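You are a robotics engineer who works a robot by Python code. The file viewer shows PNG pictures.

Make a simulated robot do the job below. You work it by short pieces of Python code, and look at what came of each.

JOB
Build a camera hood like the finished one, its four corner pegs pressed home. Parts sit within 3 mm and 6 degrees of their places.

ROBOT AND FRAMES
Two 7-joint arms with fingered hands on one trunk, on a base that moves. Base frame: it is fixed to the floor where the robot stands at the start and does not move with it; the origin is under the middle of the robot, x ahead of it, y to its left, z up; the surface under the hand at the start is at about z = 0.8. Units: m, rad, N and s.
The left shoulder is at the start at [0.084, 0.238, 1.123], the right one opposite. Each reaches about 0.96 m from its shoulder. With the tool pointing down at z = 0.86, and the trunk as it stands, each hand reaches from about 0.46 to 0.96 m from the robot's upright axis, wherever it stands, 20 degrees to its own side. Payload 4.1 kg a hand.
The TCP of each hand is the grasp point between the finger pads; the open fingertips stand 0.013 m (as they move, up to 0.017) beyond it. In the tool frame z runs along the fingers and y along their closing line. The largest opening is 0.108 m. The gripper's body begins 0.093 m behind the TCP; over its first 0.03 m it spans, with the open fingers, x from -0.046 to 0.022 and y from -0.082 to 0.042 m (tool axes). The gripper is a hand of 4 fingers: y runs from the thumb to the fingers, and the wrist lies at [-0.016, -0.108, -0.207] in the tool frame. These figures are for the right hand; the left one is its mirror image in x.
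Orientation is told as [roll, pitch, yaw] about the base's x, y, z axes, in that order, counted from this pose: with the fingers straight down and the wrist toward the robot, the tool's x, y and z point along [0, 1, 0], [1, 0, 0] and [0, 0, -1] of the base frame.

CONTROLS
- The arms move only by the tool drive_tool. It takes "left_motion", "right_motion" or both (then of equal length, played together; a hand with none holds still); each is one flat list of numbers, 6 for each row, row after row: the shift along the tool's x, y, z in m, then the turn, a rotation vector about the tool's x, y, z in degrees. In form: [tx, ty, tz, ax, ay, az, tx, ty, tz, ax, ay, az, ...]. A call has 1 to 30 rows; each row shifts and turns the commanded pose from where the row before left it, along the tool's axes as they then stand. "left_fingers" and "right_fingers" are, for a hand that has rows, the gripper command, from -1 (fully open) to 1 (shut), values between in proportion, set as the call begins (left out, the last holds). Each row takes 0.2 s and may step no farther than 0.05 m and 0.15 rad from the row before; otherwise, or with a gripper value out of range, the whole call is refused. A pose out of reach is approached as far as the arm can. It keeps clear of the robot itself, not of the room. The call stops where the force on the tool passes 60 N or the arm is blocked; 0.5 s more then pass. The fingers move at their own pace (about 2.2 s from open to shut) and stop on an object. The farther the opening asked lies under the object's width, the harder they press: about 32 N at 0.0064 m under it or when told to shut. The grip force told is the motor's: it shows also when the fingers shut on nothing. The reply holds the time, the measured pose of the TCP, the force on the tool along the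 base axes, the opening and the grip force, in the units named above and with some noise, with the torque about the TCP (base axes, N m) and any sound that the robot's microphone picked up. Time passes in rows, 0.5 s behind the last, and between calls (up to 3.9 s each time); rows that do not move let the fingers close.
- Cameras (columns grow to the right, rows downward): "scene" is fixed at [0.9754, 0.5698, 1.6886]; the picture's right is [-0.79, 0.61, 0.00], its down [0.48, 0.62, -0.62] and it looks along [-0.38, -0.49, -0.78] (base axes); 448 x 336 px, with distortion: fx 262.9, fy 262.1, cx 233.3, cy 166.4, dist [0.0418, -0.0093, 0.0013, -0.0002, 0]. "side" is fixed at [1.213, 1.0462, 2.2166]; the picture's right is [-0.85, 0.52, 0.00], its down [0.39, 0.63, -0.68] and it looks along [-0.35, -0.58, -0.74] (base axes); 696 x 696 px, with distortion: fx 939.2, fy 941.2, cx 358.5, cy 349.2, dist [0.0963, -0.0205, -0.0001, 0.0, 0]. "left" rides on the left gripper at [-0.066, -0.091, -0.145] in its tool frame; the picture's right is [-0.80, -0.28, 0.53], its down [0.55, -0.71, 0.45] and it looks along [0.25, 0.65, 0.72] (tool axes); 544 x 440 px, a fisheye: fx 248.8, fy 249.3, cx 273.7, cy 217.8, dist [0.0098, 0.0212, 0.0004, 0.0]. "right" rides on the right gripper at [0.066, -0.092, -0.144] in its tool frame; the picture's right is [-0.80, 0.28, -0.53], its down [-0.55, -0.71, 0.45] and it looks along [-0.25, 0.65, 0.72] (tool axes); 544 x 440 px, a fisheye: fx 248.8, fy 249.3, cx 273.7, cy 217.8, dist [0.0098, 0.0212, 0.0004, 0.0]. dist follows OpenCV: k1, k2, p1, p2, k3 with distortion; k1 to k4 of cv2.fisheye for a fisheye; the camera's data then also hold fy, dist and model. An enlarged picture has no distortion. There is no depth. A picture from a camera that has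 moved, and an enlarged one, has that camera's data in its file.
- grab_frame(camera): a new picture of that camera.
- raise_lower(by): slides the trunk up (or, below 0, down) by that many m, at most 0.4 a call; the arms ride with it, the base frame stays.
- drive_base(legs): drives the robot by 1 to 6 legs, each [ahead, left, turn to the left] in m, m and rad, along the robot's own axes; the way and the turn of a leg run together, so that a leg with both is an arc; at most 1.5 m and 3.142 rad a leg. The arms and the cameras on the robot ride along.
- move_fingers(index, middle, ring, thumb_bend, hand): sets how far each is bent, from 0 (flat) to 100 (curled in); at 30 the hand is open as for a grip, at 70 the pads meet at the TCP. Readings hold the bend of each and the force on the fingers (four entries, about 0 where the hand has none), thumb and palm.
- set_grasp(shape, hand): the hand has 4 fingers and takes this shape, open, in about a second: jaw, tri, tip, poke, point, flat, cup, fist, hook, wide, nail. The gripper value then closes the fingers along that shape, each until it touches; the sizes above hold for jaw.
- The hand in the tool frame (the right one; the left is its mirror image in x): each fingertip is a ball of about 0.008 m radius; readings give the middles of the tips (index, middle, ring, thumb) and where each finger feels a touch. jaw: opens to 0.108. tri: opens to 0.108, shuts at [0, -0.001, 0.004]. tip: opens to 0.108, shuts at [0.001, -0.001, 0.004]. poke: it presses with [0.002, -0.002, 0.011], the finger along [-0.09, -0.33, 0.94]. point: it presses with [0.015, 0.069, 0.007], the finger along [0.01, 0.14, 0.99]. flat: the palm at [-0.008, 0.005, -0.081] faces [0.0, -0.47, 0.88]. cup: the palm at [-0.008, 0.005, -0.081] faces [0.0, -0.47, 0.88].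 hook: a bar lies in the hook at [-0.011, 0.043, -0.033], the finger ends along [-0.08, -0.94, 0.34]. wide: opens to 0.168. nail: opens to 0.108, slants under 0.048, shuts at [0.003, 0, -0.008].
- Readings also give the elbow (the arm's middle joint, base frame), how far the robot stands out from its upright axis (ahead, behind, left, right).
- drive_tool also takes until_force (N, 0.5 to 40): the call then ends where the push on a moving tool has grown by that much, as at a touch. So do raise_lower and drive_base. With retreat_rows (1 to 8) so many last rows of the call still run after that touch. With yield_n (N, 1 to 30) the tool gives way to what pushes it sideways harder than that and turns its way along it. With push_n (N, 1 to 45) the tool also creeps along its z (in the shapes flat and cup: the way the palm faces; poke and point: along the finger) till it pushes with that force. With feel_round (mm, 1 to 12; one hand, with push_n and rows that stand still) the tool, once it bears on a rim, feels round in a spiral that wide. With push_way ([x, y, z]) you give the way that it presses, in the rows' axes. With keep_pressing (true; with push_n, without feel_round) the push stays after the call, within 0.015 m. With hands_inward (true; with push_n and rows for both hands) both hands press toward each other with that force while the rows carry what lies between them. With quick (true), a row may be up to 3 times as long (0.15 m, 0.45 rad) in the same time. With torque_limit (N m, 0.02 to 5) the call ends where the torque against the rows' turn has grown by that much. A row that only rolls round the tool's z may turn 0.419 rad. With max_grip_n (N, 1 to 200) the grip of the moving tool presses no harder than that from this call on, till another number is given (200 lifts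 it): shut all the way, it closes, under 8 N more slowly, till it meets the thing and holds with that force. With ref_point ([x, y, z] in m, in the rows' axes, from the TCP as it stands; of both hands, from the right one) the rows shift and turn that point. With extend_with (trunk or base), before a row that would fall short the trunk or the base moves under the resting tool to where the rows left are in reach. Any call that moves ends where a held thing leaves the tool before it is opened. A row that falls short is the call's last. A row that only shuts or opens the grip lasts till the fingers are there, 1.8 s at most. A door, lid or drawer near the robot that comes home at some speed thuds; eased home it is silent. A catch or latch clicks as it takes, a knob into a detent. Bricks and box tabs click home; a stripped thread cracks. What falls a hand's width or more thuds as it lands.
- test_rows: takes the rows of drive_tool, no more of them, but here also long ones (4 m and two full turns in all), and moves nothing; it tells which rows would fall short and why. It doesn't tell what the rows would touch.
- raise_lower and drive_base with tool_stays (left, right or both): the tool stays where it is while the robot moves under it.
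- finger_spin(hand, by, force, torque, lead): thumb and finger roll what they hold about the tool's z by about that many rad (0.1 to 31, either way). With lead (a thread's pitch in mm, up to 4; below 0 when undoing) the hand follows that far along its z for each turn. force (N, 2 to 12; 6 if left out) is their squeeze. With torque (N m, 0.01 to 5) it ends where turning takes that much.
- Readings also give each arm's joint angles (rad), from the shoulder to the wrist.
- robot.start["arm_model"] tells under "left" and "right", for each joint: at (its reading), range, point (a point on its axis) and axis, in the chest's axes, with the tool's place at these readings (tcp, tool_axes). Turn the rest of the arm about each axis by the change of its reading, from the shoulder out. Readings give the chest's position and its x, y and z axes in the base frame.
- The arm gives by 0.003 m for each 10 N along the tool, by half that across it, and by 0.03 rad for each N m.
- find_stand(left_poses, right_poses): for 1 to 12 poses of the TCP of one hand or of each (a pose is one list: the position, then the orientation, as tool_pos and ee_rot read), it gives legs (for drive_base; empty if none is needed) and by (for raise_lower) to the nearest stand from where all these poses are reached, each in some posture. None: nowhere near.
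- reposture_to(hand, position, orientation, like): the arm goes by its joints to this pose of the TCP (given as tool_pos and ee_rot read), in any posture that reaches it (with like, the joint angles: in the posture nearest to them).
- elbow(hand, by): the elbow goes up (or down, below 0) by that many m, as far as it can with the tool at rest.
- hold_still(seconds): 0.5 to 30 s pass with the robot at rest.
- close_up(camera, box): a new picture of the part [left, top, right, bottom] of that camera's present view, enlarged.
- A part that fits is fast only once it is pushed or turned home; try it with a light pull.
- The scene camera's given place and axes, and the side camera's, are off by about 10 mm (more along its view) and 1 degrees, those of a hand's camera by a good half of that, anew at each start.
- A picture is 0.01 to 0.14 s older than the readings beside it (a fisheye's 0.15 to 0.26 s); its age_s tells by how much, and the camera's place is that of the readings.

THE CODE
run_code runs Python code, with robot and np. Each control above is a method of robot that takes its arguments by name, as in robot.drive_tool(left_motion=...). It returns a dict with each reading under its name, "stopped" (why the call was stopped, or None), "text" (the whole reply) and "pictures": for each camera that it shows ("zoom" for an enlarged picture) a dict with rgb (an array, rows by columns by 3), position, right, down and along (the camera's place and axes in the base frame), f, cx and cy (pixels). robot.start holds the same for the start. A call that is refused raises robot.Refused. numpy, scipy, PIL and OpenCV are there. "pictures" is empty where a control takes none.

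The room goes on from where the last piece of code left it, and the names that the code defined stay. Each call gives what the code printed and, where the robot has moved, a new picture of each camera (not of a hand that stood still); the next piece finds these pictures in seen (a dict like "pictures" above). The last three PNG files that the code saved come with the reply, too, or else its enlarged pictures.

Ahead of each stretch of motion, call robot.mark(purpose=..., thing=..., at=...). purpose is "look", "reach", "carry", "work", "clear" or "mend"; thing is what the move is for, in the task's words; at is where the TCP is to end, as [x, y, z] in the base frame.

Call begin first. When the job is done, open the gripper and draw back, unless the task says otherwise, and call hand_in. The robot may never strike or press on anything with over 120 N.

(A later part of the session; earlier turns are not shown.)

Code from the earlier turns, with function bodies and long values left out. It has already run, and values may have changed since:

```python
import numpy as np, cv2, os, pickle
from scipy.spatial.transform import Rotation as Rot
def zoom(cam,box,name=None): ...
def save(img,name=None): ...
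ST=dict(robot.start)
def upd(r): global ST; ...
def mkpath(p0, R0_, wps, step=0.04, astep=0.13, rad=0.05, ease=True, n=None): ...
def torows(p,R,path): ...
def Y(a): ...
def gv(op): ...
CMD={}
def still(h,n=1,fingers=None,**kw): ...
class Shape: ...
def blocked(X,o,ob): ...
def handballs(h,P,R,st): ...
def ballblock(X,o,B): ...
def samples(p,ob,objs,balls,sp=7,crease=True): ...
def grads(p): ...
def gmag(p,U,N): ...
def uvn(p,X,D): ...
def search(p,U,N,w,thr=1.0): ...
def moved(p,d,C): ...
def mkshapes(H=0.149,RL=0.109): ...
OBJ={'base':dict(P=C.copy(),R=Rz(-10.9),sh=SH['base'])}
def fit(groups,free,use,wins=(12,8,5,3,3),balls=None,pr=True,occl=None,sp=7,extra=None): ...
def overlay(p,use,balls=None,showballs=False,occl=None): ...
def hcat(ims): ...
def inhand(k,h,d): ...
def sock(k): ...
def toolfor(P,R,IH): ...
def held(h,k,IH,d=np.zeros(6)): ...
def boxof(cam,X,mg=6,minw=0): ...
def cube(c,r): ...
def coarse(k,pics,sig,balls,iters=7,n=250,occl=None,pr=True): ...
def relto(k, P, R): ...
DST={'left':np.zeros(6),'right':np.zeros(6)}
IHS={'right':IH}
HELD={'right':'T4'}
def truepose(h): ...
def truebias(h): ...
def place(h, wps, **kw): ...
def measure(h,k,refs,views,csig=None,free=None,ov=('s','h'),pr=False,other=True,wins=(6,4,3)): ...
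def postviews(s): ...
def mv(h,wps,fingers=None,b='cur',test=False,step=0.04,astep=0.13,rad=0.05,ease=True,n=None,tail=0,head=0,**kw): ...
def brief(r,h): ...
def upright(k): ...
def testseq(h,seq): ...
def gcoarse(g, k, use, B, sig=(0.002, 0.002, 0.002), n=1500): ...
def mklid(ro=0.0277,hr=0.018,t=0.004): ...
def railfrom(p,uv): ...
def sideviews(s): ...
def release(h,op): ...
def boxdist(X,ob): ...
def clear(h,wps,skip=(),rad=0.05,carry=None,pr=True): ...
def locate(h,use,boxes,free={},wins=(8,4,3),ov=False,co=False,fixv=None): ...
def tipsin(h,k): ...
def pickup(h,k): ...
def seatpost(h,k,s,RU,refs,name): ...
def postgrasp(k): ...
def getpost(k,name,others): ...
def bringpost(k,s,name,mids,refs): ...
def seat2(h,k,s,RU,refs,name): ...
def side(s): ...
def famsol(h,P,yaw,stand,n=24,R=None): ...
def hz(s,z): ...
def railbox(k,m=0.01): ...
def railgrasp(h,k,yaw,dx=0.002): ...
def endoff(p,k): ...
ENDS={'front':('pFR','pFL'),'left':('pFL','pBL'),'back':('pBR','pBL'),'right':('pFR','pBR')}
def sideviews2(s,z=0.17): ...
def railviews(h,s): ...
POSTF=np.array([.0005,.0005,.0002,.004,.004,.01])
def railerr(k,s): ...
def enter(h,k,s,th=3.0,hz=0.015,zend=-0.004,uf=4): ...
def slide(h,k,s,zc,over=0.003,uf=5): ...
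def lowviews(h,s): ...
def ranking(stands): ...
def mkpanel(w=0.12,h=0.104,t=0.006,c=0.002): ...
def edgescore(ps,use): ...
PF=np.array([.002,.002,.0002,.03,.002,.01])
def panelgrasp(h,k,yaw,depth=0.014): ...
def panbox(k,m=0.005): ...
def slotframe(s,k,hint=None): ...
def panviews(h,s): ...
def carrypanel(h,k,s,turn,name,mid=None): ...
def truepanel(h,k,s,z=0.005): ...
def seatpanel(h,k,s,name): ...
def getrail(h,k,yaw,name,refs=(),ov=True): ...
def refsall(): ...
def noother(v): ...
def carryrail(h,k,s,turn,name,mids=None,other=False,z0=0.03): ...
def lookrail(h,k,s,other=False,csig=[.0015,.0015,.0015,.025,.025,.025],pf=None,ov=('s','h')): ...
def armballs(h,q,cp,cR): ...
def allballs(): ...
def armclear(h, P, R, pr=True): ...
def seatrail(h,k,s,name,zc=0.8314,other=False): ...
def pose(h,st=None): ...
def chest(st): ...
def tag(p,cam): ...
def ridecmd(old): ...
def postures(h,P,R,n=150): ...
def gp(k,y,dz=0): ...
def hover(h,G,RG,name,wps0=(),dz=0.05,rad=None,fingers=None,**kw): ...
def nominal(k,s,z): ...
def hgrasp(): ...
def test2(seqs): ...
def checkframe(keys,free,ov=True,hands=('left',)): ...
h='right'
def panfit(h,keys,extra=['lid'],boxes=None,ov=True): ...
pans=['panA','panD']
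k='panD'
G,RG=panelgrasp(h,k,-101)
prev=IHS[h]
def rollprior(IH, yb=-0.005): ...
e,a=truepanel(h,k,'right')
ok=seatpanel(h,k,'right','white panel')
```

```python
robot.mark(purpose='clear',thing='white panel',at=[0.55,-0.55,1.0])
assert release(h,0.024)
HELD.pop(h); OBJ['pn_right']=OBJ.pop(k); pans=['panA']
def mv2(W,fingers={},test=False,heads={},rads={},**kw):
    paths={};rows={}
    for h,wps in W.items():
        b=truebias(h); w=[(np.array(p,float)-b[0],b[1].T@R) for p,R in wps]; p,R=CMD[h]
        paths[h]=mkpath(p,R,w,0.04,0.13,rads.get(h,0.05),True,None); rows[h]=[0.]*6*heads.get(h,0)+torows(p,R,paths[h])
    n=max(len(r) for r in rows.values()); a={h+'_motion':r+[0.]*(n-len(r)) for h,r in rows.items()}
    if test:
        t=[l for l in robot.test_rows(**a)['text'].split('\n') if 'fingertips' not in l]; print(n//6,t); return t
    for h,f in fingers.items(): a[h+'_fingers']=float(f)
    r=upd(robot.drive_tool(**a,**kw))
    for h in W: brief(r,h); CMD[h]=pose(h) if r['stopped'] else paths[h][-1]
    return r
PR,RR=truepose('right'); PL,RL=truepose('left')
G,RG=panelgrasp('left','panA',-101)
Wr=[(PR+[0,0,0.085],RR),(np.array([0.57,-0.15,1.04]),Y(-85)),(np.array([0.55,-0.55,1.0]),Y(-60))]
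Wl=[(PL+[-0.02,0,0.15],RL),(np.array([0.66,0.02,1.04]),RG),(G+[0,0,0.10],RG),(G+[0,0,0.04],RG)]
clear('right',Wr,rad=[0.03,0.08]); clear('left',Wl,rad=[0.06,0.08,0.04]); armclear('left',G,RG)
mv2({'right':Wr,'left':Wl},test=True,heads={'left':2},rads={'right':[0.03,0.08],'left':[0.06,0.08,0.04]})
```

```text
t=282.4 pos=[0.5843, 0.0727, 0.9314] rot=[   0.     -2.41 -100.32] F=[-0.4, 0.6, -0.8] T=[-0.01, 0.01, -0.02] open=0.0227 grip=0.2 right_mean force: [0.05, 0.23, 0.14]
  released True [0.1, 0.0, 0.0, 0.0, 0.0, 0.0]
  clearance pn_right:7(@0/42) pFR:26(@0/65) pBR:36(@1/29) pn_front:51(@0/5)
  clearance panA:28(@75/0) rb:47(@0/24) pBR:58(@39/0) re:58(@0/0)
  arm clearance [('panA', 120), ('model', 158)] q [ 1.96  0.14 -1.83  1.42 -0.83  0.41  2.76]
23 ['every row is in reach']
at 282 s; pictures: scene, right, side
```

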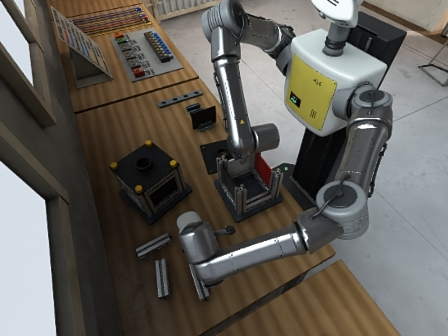

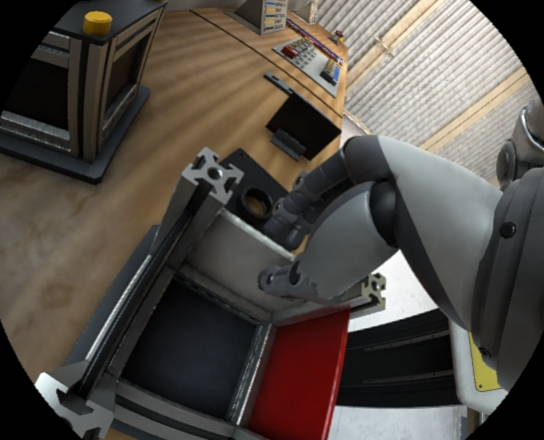

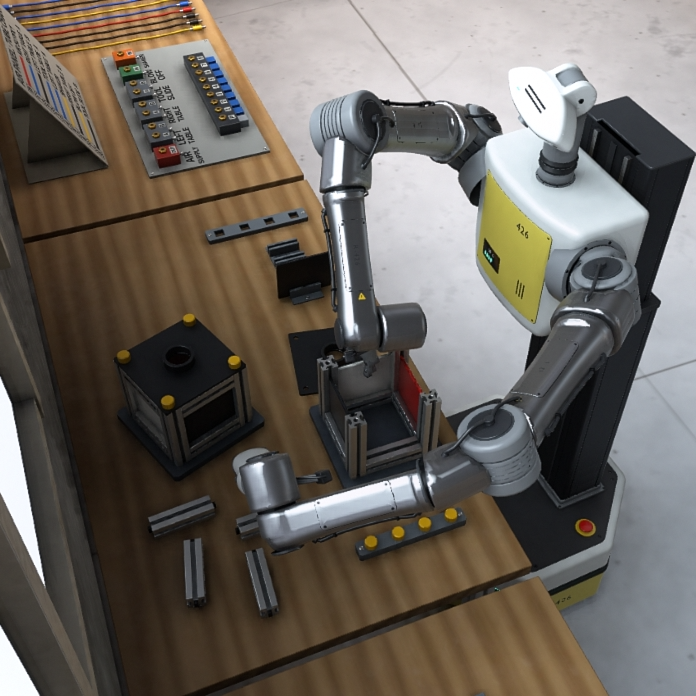

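```python
robot.mark(purpose='reach',thing='black panel',at=list(map(float,G)))
mv2({'right':Wr,'left':Wl},fingers={'left':gv(0.024)},heads={'left':2},rads={'right':[0.03,0.08],'left':[0.06,0.08,0.04]})
h='left';k='panA'
print(ST['left_joint angles'])
DST[h]=np.array([0,-.001,0,0,0,0])
ps=panfit(h,['panA'],extra=[])
G,RG=panelgrasp(h,k,-101); print(G,np.round((G-truepose(h)[0])*1000,1))
```

```text
t=288.1 pos=[0.5468, -0.5496, 0.9983] rot=[  0.23   0.23 -59.99] F=[-0.9, -0.1, -0.3] T=[0.03, -0.01, 0.01] open=0.0242 grip=0.0
t=288.1 pos=[0.5158, -0.2608, 0.935] rot=[  -0.17    0.34 -100.15] F=[1.0, 0.0, -0.1] T=[0.0, 0.01, 0.01] open=0.0227 grip=0.1
[2.007, 0.182, -1.799, 1.443, -0.812, 0.45, 2.773]
  coarse panA [0.7 1.1 0.1] [ 1.7 -0.   0.2] score 4.38
  h d [-1.47 -1.   -0.63] [-0.04  0.04 -0.  ] sd [1.06 0.88 1.51] [0.16 0.17 0.16]
  c d [-0.03  0.11 -0.1 ] [ 0. -0. -0.] sd [0.28 0.29 0.29] [0. 0. 0.]
  panA d [-0.15 -0.08  0.02] [ 0.02 -0.03 -0.07] sd [0.19 0.3  0.2 ] [0.21 0.1  0.2 ]
   h0/panA:63/81~0.3 s0/panA:113/128~0.3 c0/panA:53/54~0.9
panA [ 0.5187 -0.2676  0.8052] [ -3.1   0.  -10.3]
[ 0.5185 -0.2638  0.8976] [  2.4  -2.7 -36.8]
at 288 s; pictures: scene, right, left, side, v0080.png
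```

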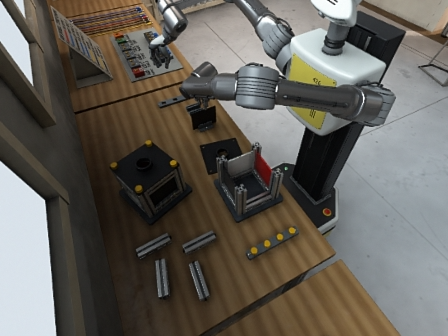

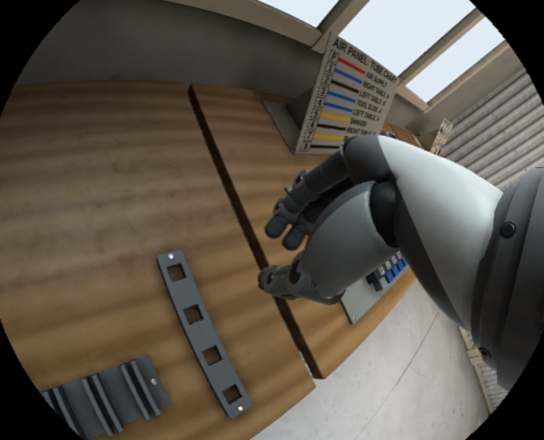

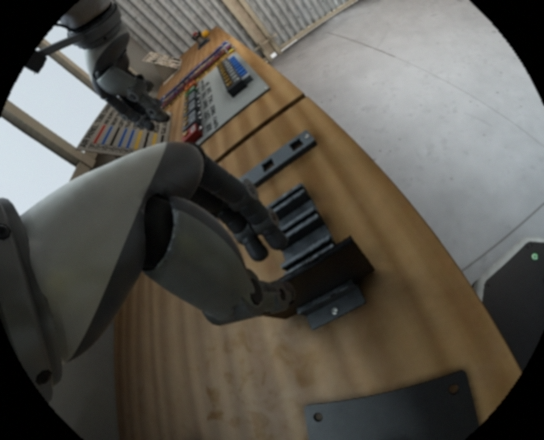

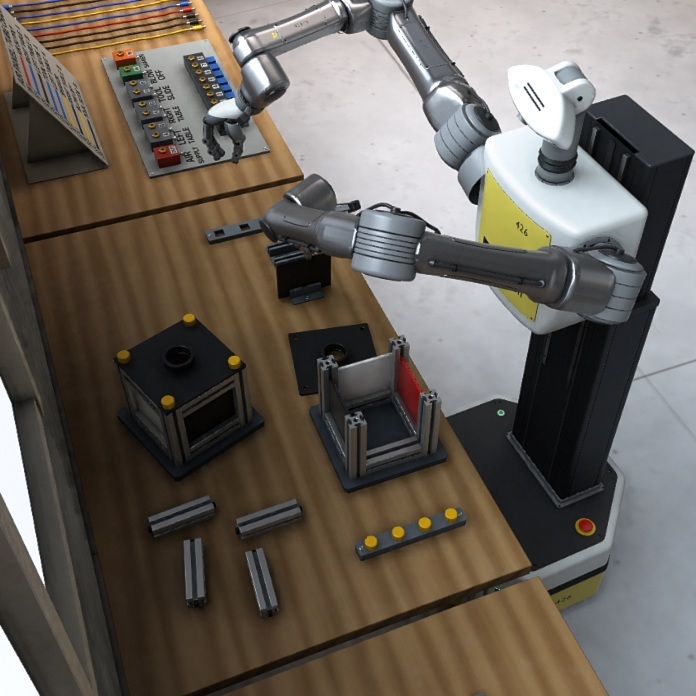

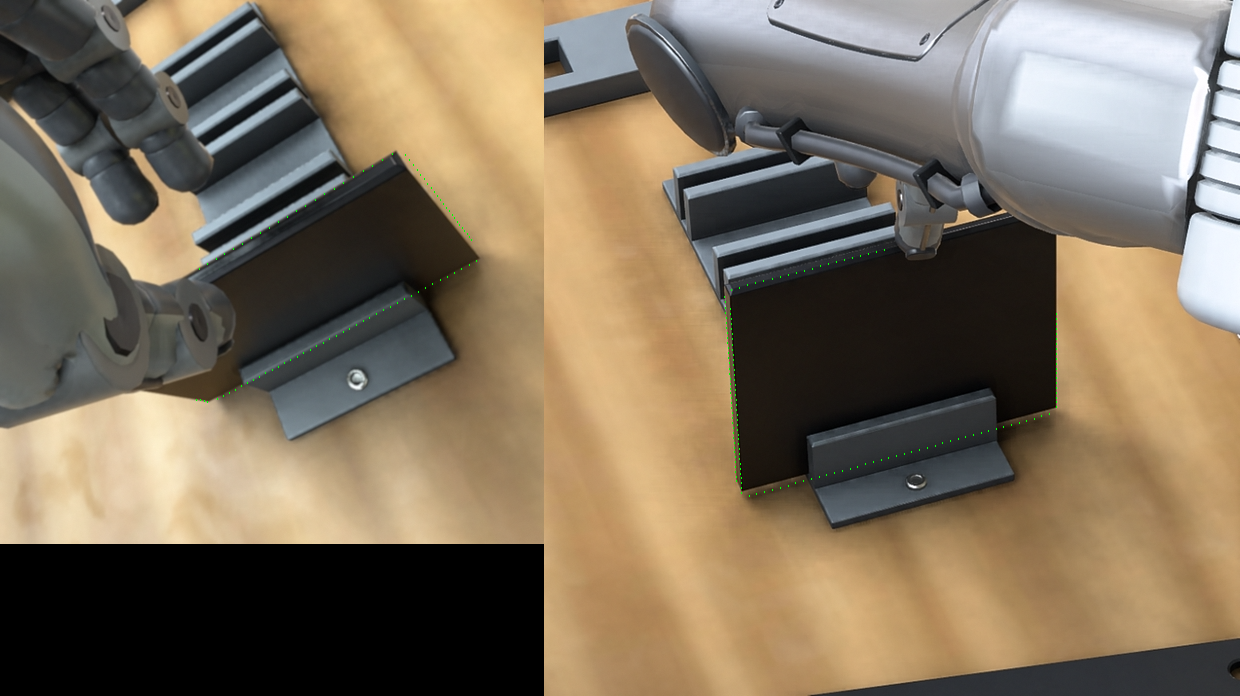

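```python
OBJ['panA']['P']=np.array([0.5173,-0.2714,0.8054]); OBJ['panA']['R']=Rot.from_euler('xyz',[-3.9,-0.1,-10.6],degrees=True).as_matrix()
DST[h]=np.array([-.001,-.002,0,0,0,0])
ps,res=locate(h,['panA','lid'],[panbox(k),cube(OBJ['lid']['P']+[-0.02,-0.06,0],[.07,.04,0.005])],co=True,free={k:PF*0.3},fixv=panbox(k),ov=True)
G,RG=panelgrasp(h,k,-101); print(G,np.round((G-truepose(h)[0])*1000,1))
```

```text
gcoarse [-3.9 -2.6  1.4] 3.72
  h d [-4.45 -2.92 -0.45] [-0.13  0.05 -0.21] sd [0.29 0.39 0.54] [0.14 0.14 0.08]
  c d [-0.19 -0.02  0.15] [-0.  0. -0.] sd [0.27 0.26 0.27] [0. 0. 0.]
  panA d [0.15 0.55 0.  ] [ 0.8  -0.   -0.05] sd [0.13 0.17 0.06] [0.13 0.03 0.12]
   h0/panA:77/81~0.3 h1/panA:19/20~0.6 h1/lid:130/131~0.5 s0/panA:103/128~0.2 s0/lid:31/31~0.5 c0/panA:52/53~0.7 c0/lid:55/56~0.4
[ 0.5172 -0.2662  0.8977] [  4.1  -3.2 -36.8]
at 288 s; pictures: v0081.png
```

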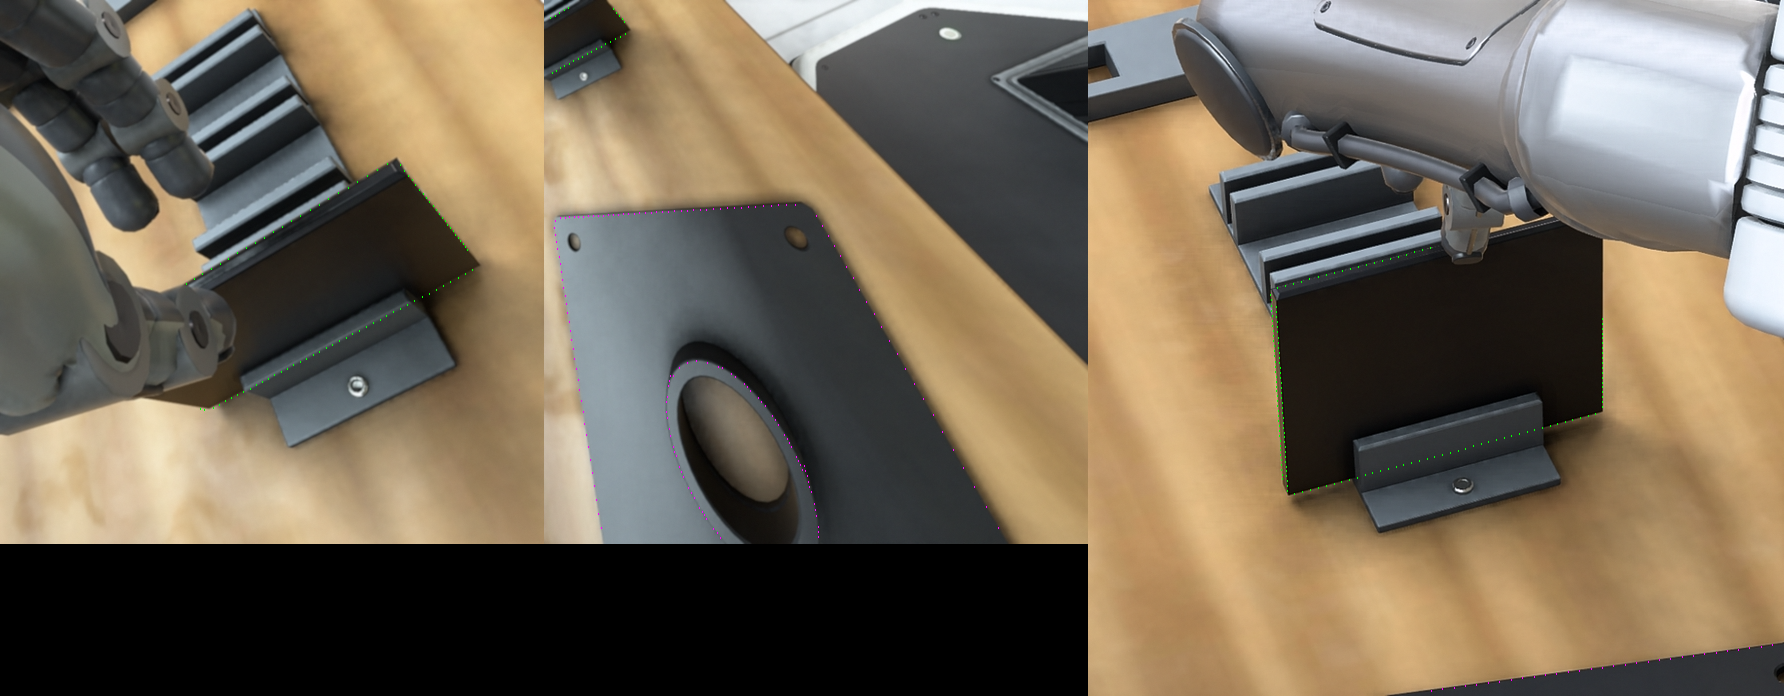

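```python
wps=[(G+[0,0,.026],RG),(G,RG)]
assert mv(h,wps,step=.016,rad=.006,test=True)
robot.mark(purpose='reach',thing='black panel',at=list(map(float,G)))
mv(h,wps,step=.016,rad=.006)
still(h,4,fingers=1,max_grip_n=14)
ps,res=locate(h,['panA','lid'],[panbox(k),cube(OBJ['lid']['P']+[-0.02,-0.06,0],[.07,.04,0.005])],free={k:PF*np.array([1,1,1,1.5,2,2])},fixv=panbox(k),ov=True)
print(tipsin(h,k),ST[h+'_finger forces'],ST[h+'_opening'],ST['left_joint angles'])
```

```text
4 rows: every row is in reach
t=289.3 pos=[0.5191, -0.264, 0.8973] rot=[   0.17    0.23 -100.73] F=[-0.7, 0.3, -0.4] T=[-0.01, 0.02, 0.03] open=0.0227 grip=0.1
t=291.2 pos=[0.5196, -0.265, 0.897] rot=[   0.17    0.23 -100.73] F=[0.0, -1.3, -0.1] T=[-0.03, 0.04, -0.01] open=0.0021 grip=13.8 left_mean force: [-0.08, -0.07, 0.05] left_touch: [[-0.0088, 0.0039, 0.0047], [0.0103, 0.0041, 0.004], -, [-0.0005, -0.0018, 0.0037]]
  h d [-3.94 -2.16 -0.03] [-0.02  0.06 -0.08] sd [0.23 0.31 0.47] [0.15 0.13 0.08]
  c d [-0.16  0.02  0.07] [-0.  0. -0.] sd [0.27 0.27 0.27] [0. 0. 0.]
  panA d [ 0.12 -0.34  0.03] [ 0.28 -0.21  0.11] sd [0.18 0.28 0.19] [0.18 0.15 0.21]
   h0/panA:78/81~0.3 h1/panA:15/17~0.5 h1/lid:119/119~0.3 s0/panA:72/95~0.3 s0/lid:32/32~0.6 c0/panA:41/42~1.0 c0/lid:53/56~0.4
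[[ -9.8 -10.1  87. ]
 [  9.3  -9.7  86.6]
 [ -1.6   7.4  89.2]] [6.6, 5.9, 0.1, 0.0, 12.1, 0.0] 0.0021 [1.955, 0.14, -1.833, 1.412, -0.829, 0.412, 2.744]
at 291 s; pictures: scene, left, side, v0082.png
```

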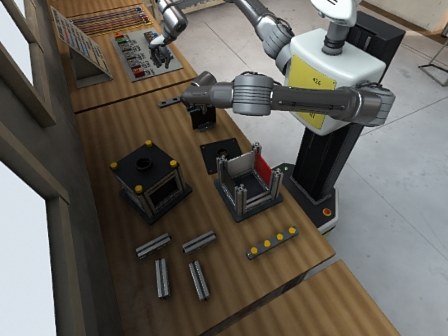

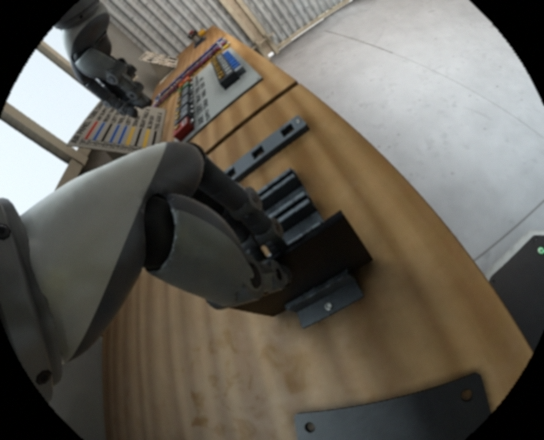

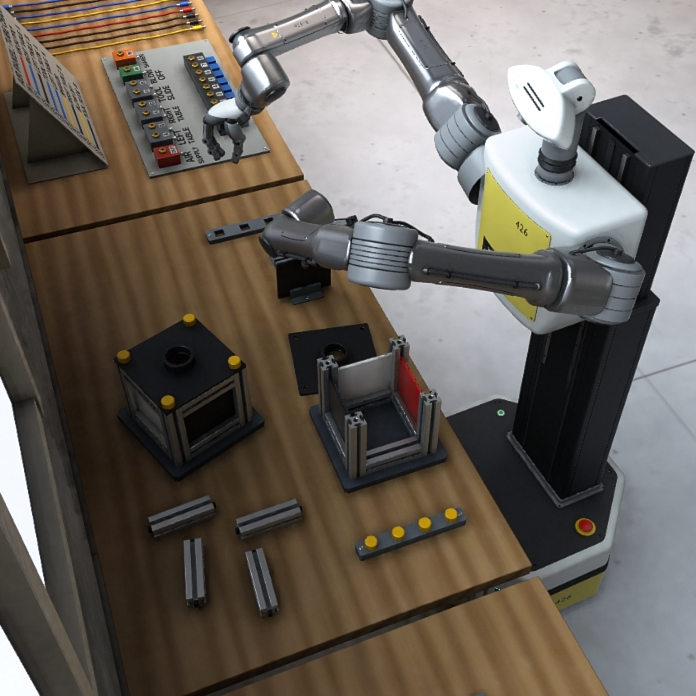

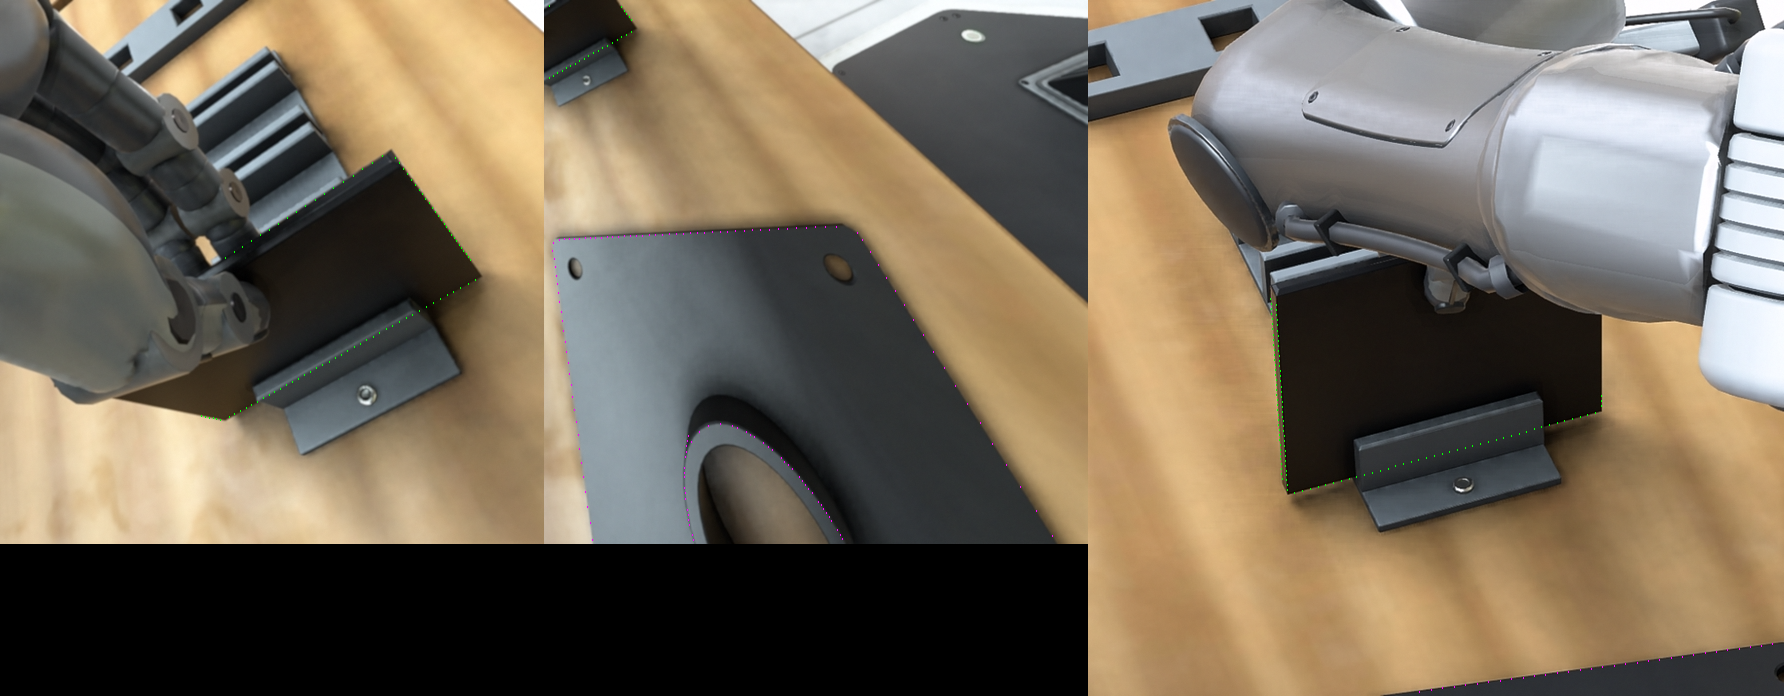

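```python
measure0=measure; USEOTHER=[False]
def measure(h,k,refs,views,**kw):
    if not USEOTHER[0]: kw['other']=False
    return measure0(h,k,refs,views,**kw)
OBJ[k]['piv']=np.array([0,0,0.088]); pickup(h,k); print(IHS[h])
IHS[h]=rollprior(IHS[h],-0.004)
carrypanel(h,k,'left',0,'black panel')
```

```text
(array([0.0011, 0.0039, 0.0916]), array([[ 1.    , -0.0062, -0.0032],
       [-0.0063, -0.9987, -0.0511],
       [-0.0029,  0.0512, -0.9987]]))
  clearance pBL:12(@63/91) pFL:12(@63/87) table:13(@0/91) pBR:32(@46/191)
18 rows: every row is in reach
t=292.1 pos=[0.5193, -0.2641, 0.9212] rot=[   0.29    0.23 -100.73] F=[0.2, -0.1, -0.5] T=[0.02, 0.02, -0.02] open=0.0025 grip=14.8 left_touch: [[-0.0091, 0.0039, 0.0044], [0.0107, 0.0036, 0.0041], -, [-0.0004, -0.0018, 0.0039]]
t=296.7 pos=[0.6165, 0.2138, 1.0741] rot=[   0.11   -2.18 -100.38] F=[-0.5, 0.7, -0.3] T=[-0.03, 0.01, 0.0] open=0.0025 grip=14.2 left_touch: [[-0.0088, 0.0042, 0.0042], [0.0105, 0.0034, 0.0038], -, [-0.0007, -0.0027, 0.0039]]
  coarse panA [-0.3 -0.4 -1.4] [-1.8 -0.5  2.5] score 4.69
  station [-2.2 -0.3 -1.3] [-0.2  -0.02 -0.17] inhand [ 0.0025 -0.0011  0.0927]
  panA: along 6.61 across -1.07 up 14.78 | roll -1.76 pitch -1.12 yaw 2.94 | gap 110.35
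[[-10.1  -9.2  88.8]
 [  9.   -8.7  88.1]
 [ -1.2   8.1  89.7]]
at 297 s; pictures: scene, left, side, v0083.png
```

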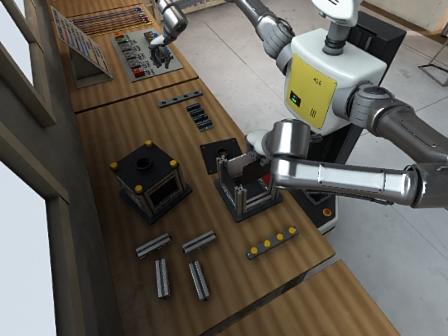

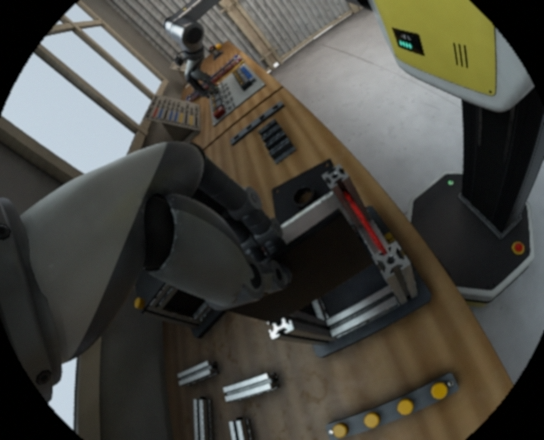

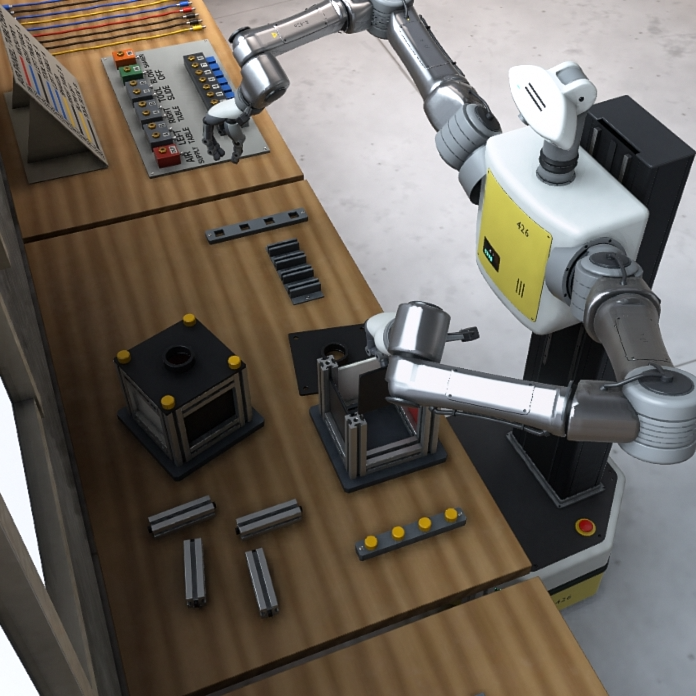

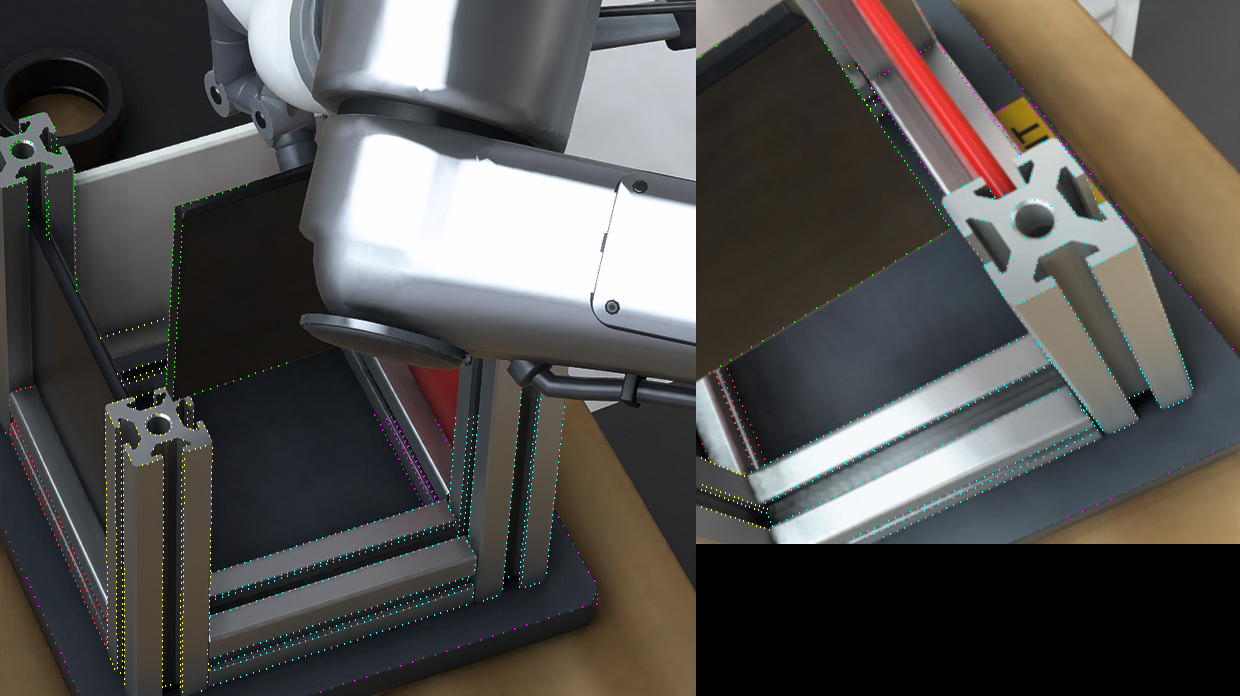

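```python
ps,res=measure(h,k,refsall(),panviews(h,'left'),csig=[.001,.001,.001,.02,.02,.025],free={q:POSTF for q in ENDS['left']},ov=None,pr=True); railerr(k,'left'); print(tipsin(h,k))
B=allballs()
save(hcat([overlay(p,[k],B) for p in ps['h'][1:]+ps['c']]))
```

```text
coarse panA [ 0.  -0.1 -0.5] [-0.1  0.1 -0.1] score 4.80
  c d [-0.85 -0.01  0.35] [ 0. -0.  0.] sd [0.33 0.38 0.76] [0.01 0.01 0.01]
  h d [-2.28 -0.37 -1.31] [-0.19 -0.03 -0.16] sd [0.22 0.25 0.28] [0.06 0.05 0.05]
  panA d [-0.07  0.03  0.47] [ 0.08 -0.05  0.13] sd [0.27 0.48 0.6 ] [0.15 0.14 0.16]
  pFL d [-0.03  0.    0.08] [0.01 0.   0.04] sd [0.13 0.13 0.19] [0.08 0.07 0.23]
  pBL d [-0.03  0.01 -0.02] [ 0.01 -0.    0.01] sd [0.12 0.15 0.17] [0.09 0.07 0.28]
   s0/base:52/52~0.8 s0/pFL:170/178~0.2 s0/pBL:342/348~0.3 s0/pBR:94/99~0.3 s0/lo_front:61/61~1.4 s0/lo_left:281/311~0.2 s0/lo_back:104/104~0.5 s0/lo_right:29/35~0.2 s0/panA:74/74~0.4 c0/base:53/53~0.6 c0/pFL:12/13~0.3 c0/pFR:1/1~0.9 c0/pBL:125/129~0.3 c0/pBR:94/98~0.2 c0/lo_front:29/33~0.7 c0/lo_left:119/120~0.4 c0/lo_back:45/45~1.2 c0/lo_right:28/30~0.6 c0/panA:40/41~0.4 h0/base:84/84~0.6 h0/pFL:210/214~0.3 h0/pFR:31/32~0.9 h0/pBL:39/42~0.4 h0/lo_front:43/48~2.1 h0/lo_left:262/269~0.7 h0/lo_back:54/60~0.9 h0/lo_right:9/12~1.0 h0/panA:61/62~0.3 h1/base:87/87~0.3 h1/pFL:97/97~0.4 h1/pFR:64/64~1.0 h1/pBL:121/125~0.6 h1/lo_front:19/20~0.9 h1/lo_left:133/146~0.6 h1/lo_back:27/28~0.6 h1/lo_right:1/1~1.0 h1/panA:63/67~0.4 h2/base:105/106~0.5 h2/pFL:119/123~0.4 h2/pFR:50/51~1.3 h2/pBL:155/165~0.5 h2/lo_front:25/26~1.1 h2/lo_left:177/193~0.4 h2/lo_back:37/38~0.3 h2/lo_right:5/6~0.4 h2/panA:79/84~0.3
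  station [-2.3 -0.4 -1.3] [-0.19 -0.03 -0.16] inhand [ 0.0025 -0.0011  0.0927]
  panA: along 6.60 across -1.10 up 14.76 | roll -1.76 pitch -1.12 yaw 2.95 | gap 110.33
[[-10.1  -9.2  88.8]
 [  9.   -8.7  88.1]
 [ -1.2   8.1  89.7]]
at 297 s; pictures: v0084.png
```

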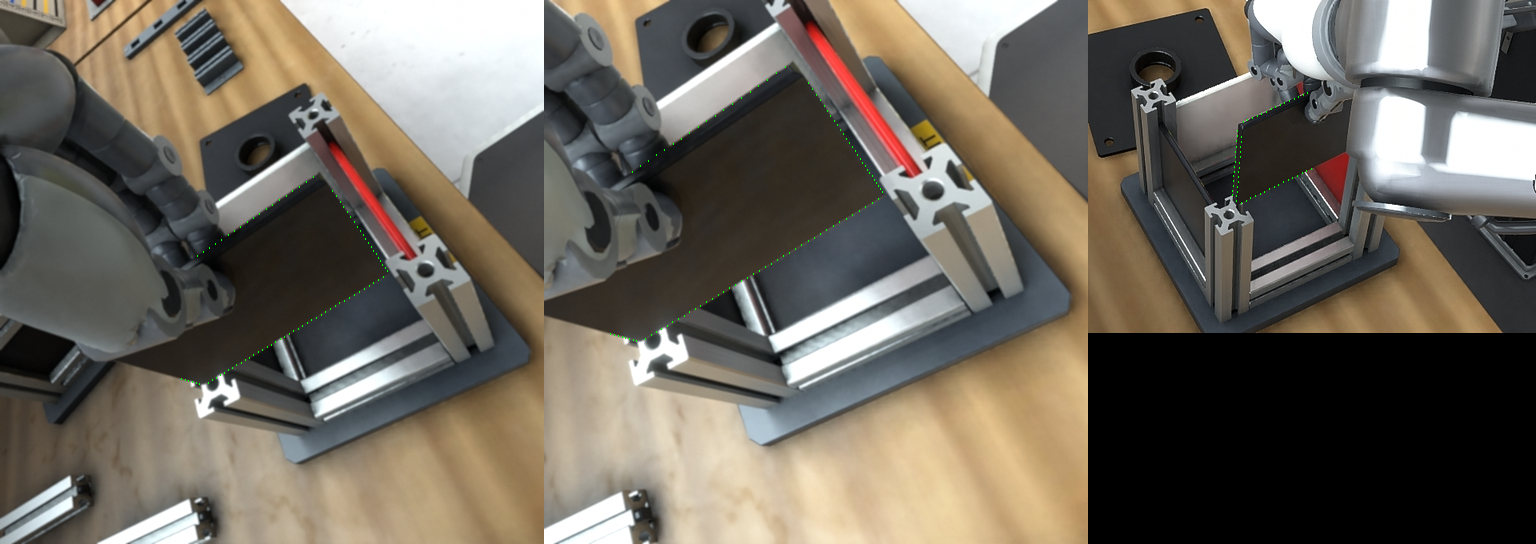

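```python
robot.mark(purpose='carry',thing='black panel',at=list(map(float,toolfor(slotframe('left',k)[0]+[0,0,.005],slotframe('left',k)[1],IHS[h])[0])))
e,a=truepanel(h,k,'left')
Cs,Rs,gap=slotframe('left',k); B=allballs()
ims=[]
for q in ENDS['left']:
    c=cube(OBJ[q]['P']+[0,0,0.152]+(Cs-OBJ[q]['P'])*np.array([.2,.2,0]),[.016,.016,.012])
    ims.append(zoom(h,boxof(h,c))['rgb'])
ims.append(zoom('side',boxof('side',cube(OBJ['pBL']['P']+[-0.012,0,0.155],0.02)))['rgb'])
save(hcat(ims))
```

```text
t=298.0 pos=[0.6102, 0.2122, 1.0652] rot=[  -1.09   -0.34 -103.19] F=[1.1, 0.5, -0.7] T=[0.02, -0.02, -0.03] open=0.0024 grip=13.8 left_touch: [[-0.0092, 0.0032, 0.0038], [0.0106, 0.0026, 0.0038], -, [-0.0016, -0.0016, 0.0032]]
  coarse panA [ 0.2 -0.2 -0.5] [-0.1  0.   0.1] score 5.24
  station [-2.   0.1 -1.7] [-0.2   0.02 -0.16] inhand [ 0.0028 -0.0009  0.0931]
  panA: along -0.60 across -0.66 up 5.01 | roll 0.18 pitch -0.21 yaw 0.33 | gap 110.38
at 298 s; pictures: scene, left, side, v0085.png
```

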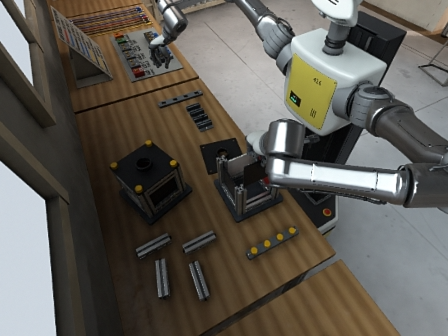

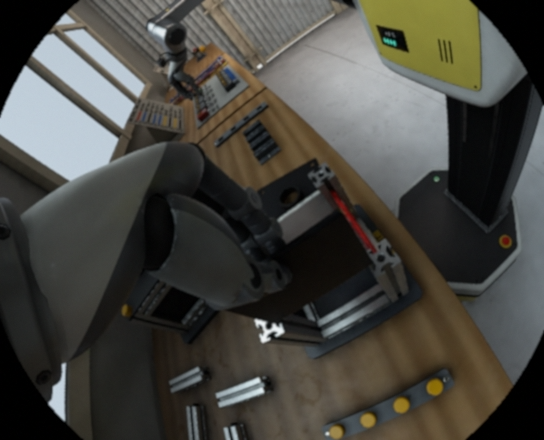

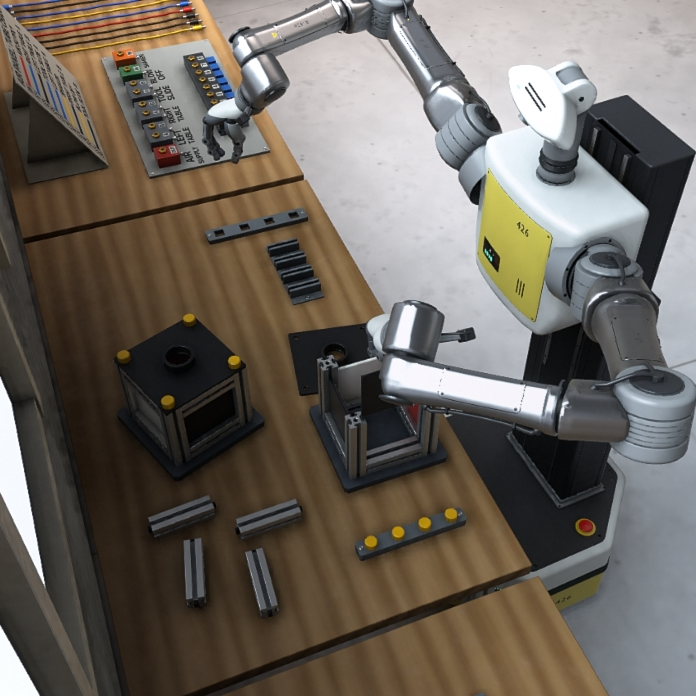

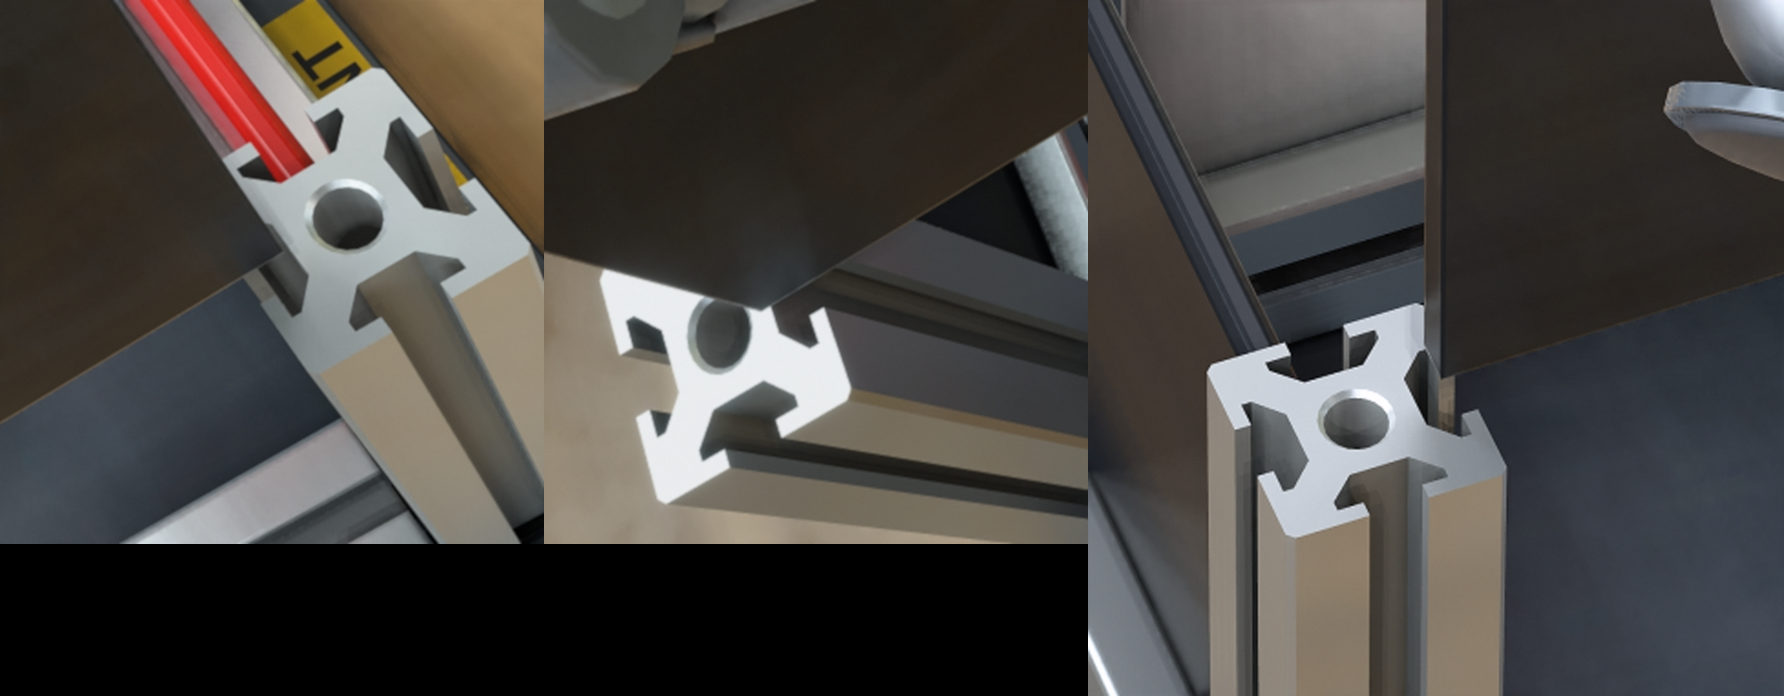

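```python
ok=seatpanel(h,k,'left','black panel'); print(ok); print(tipsin(h,k))
```

```text
t=299.9 pos=[0.6119, 0.2127, 1.0433] rot=[  -1.32   -0.69 -103.65] F=[0.1, 0.1, -0.9] T=[-0.03, 0.0, 0.01] open=0.0023 grip=14.3 left_touch: [[-0.0101, 0.0041, 0.0039], [0.0091, 0.0023, 0.0041], -, [-0.0013, -0.0028, 0.0032]]
  clearance pBL:20(@11/65) pFL:32(@11/31) pn_back:42(@11/65) pn_front:43(@11/29)
t=306.0 pos=[0.61, 0.2142, 0.9323] rot=[  -1.32   -0.29 -103.82] F=[0.1, 0.5, 1.8] T=[-0.03, 0.0, 0.02] open=0.0024 grip=14.3 left_touch: [[-0.0107, 0.0028, 0.0037], [0.0077, 0.0028, 0.0045], -, [-0.0013, -0.0021, 0.0029]] stopped in row 26 (left hand): the force on the tool changed by as much as was asked; the commanded pose now lies on the row's line, as far along as t
  coarse panA [-0.3  0.8 -0.8] [-0.2 -0.5 -0.1] score 5.11
  station [-0.8 -0.5 -0.6] [-0.19 -0.09 -0.08] inhand [ 0.0037 -0.0024  0.093 ]
  panA: along 0.78 across 1.31 up -126.79 | roll 0.56 pitch -0.90 yaw 0.49 | gap 110.43
True
[[-10.8  -9.3  90. ]
 [  8.4  -9.1  88.7]
 [ -1.4   7.5  89.9]]
at 306 s; pictures: scene, left, side, v0086.png
```

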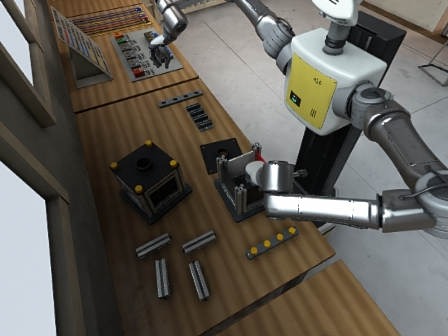

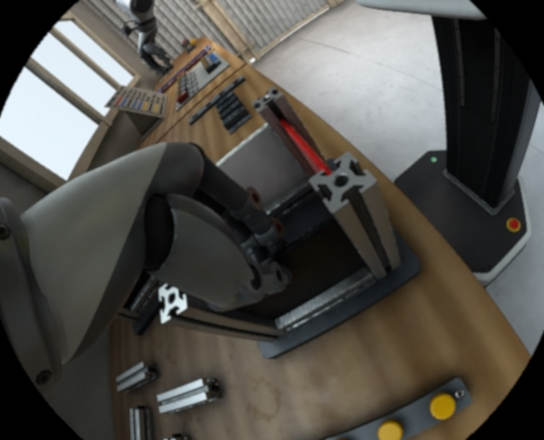

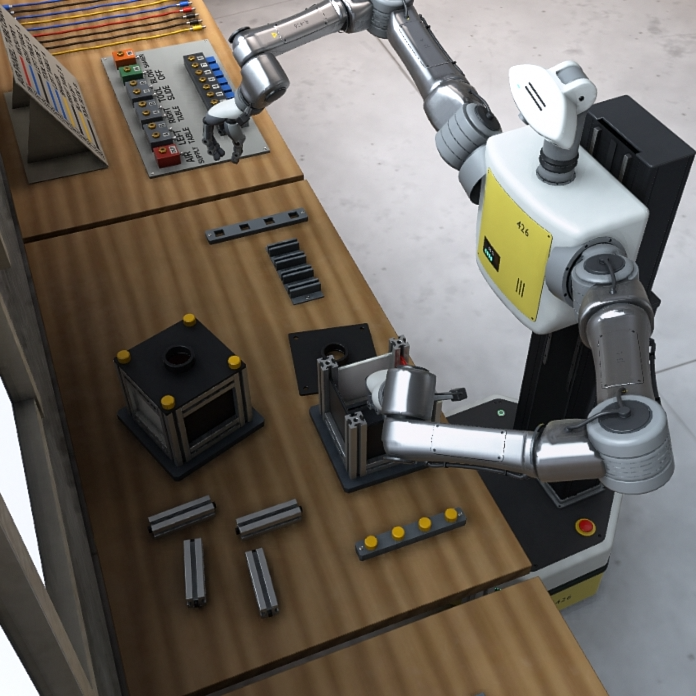

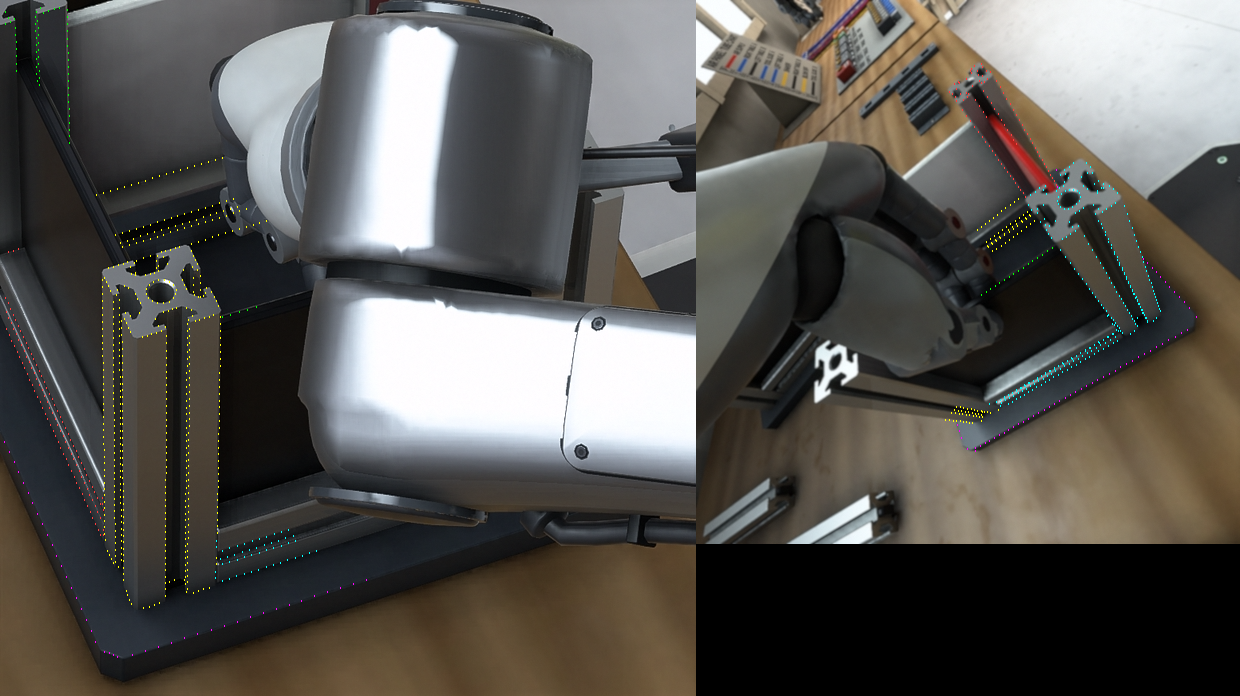

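```python
robot.mark(purpose='clear',thing='black panel',at=list(map(float,truepose(h)[0]+[0,0,0.08])))
assert release(h,0.030)
HELD.pop(h); OBJ['pn_left']=OBJ.pop(k); pans=[]
P,R=truepose(h); up=(P+[0,0,0.09],R)
def gl(k,y,lean=0,off=0,dz=0):
    G,R=railgrasp('left',k,y); ax=R[:,0]*np.sign(R[0,0]); c=G-ax*off
    Q=Rot.from_rotvec(np.cross([0,0,1],ax)*np.radians(-lean)).as_matrix()
    return (c+[0,0,dz],Q@R)
for lean,off in [(0,0),(5,0.01),(8,0.01),(8,0.02),(12,0.01),(12,0.02),(15,0.02)]:
    print(lean,off,end=' '); testseq(h,[up,gl('rc',-97,lean,off,0.08),gl('rc',-97,lean,off)])
for k_,y in [('rb',-100),('rd',-22),('re',-15)]:
    print(k_,end=' '); testseq(h,[up,gp(k_,y,0.08),gp(k_,y)])
print(gl('rc',-97,10,0))
```

```text
t=307.6 pos=[0.6106, 0.216, 0.9315] rot=[  -1.32   -0.23 -103.82] F=[-0.6, 0.3, -0.6] T=[-0.03, -0.02, -0.02] open=0.0302 grip=0.0 left_mean force: [-0.12, -0.07, 0.35]
  released True [0.0, 0.1, 0.0, 0.0, 0.0, 0.0]
0 0 left hand would fall short: row 2, 3 (row 2: joint 3 at its end (1 is at the shoulder); short by 0.043 m and 0.017 rad; no clear posture reaches the last pose from here; it does with the base 0.1 m ahead and 0.0 to the left; it does with the tool turned by [-0.07, -0.524, 0.0] rad about the base axes; with extend_with the robot looks for a place from which the rows are in reach)
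5 0.01 left hand would fall short: row 2, 3 (row 2: the arm is stretched; short by 0.017 m and 0.0 rad; no clear posture reaches the last pose from here; it does with the base 0.1 m ahead and 0.0 to the left; it does with the tool turned by [0.314, -0.419, 0.035] rad about the base axes; with extend_with the robot looks for a place from which the rows are in reach)
8 0.01 left hand would fall short: row 3 (row 3: joint 3 at its end (1 is at the shoulder); short by 0.04 m and 0.0 rad; another posture of the arm reaches the last pose; with extend_with the robot looks for a place from which the rows are in reach)
8 0.02 every row is in reach
12 0.01 every row is in reach
12 0.02 every row is in reach
15 0.02 every row is in reach
rb every row is in reach
rd every row is in reach
re every row is in reach
(array([0.9859, 0.12  , 0.8298]), array([[ 0.9769, -0.1261,  0.1723],
       [-0.1242, -0.992 , -0.0219],
       [ 0.1736, -0.    , -0.9848]]))
at 308 s; pictures: scene, left, side
```

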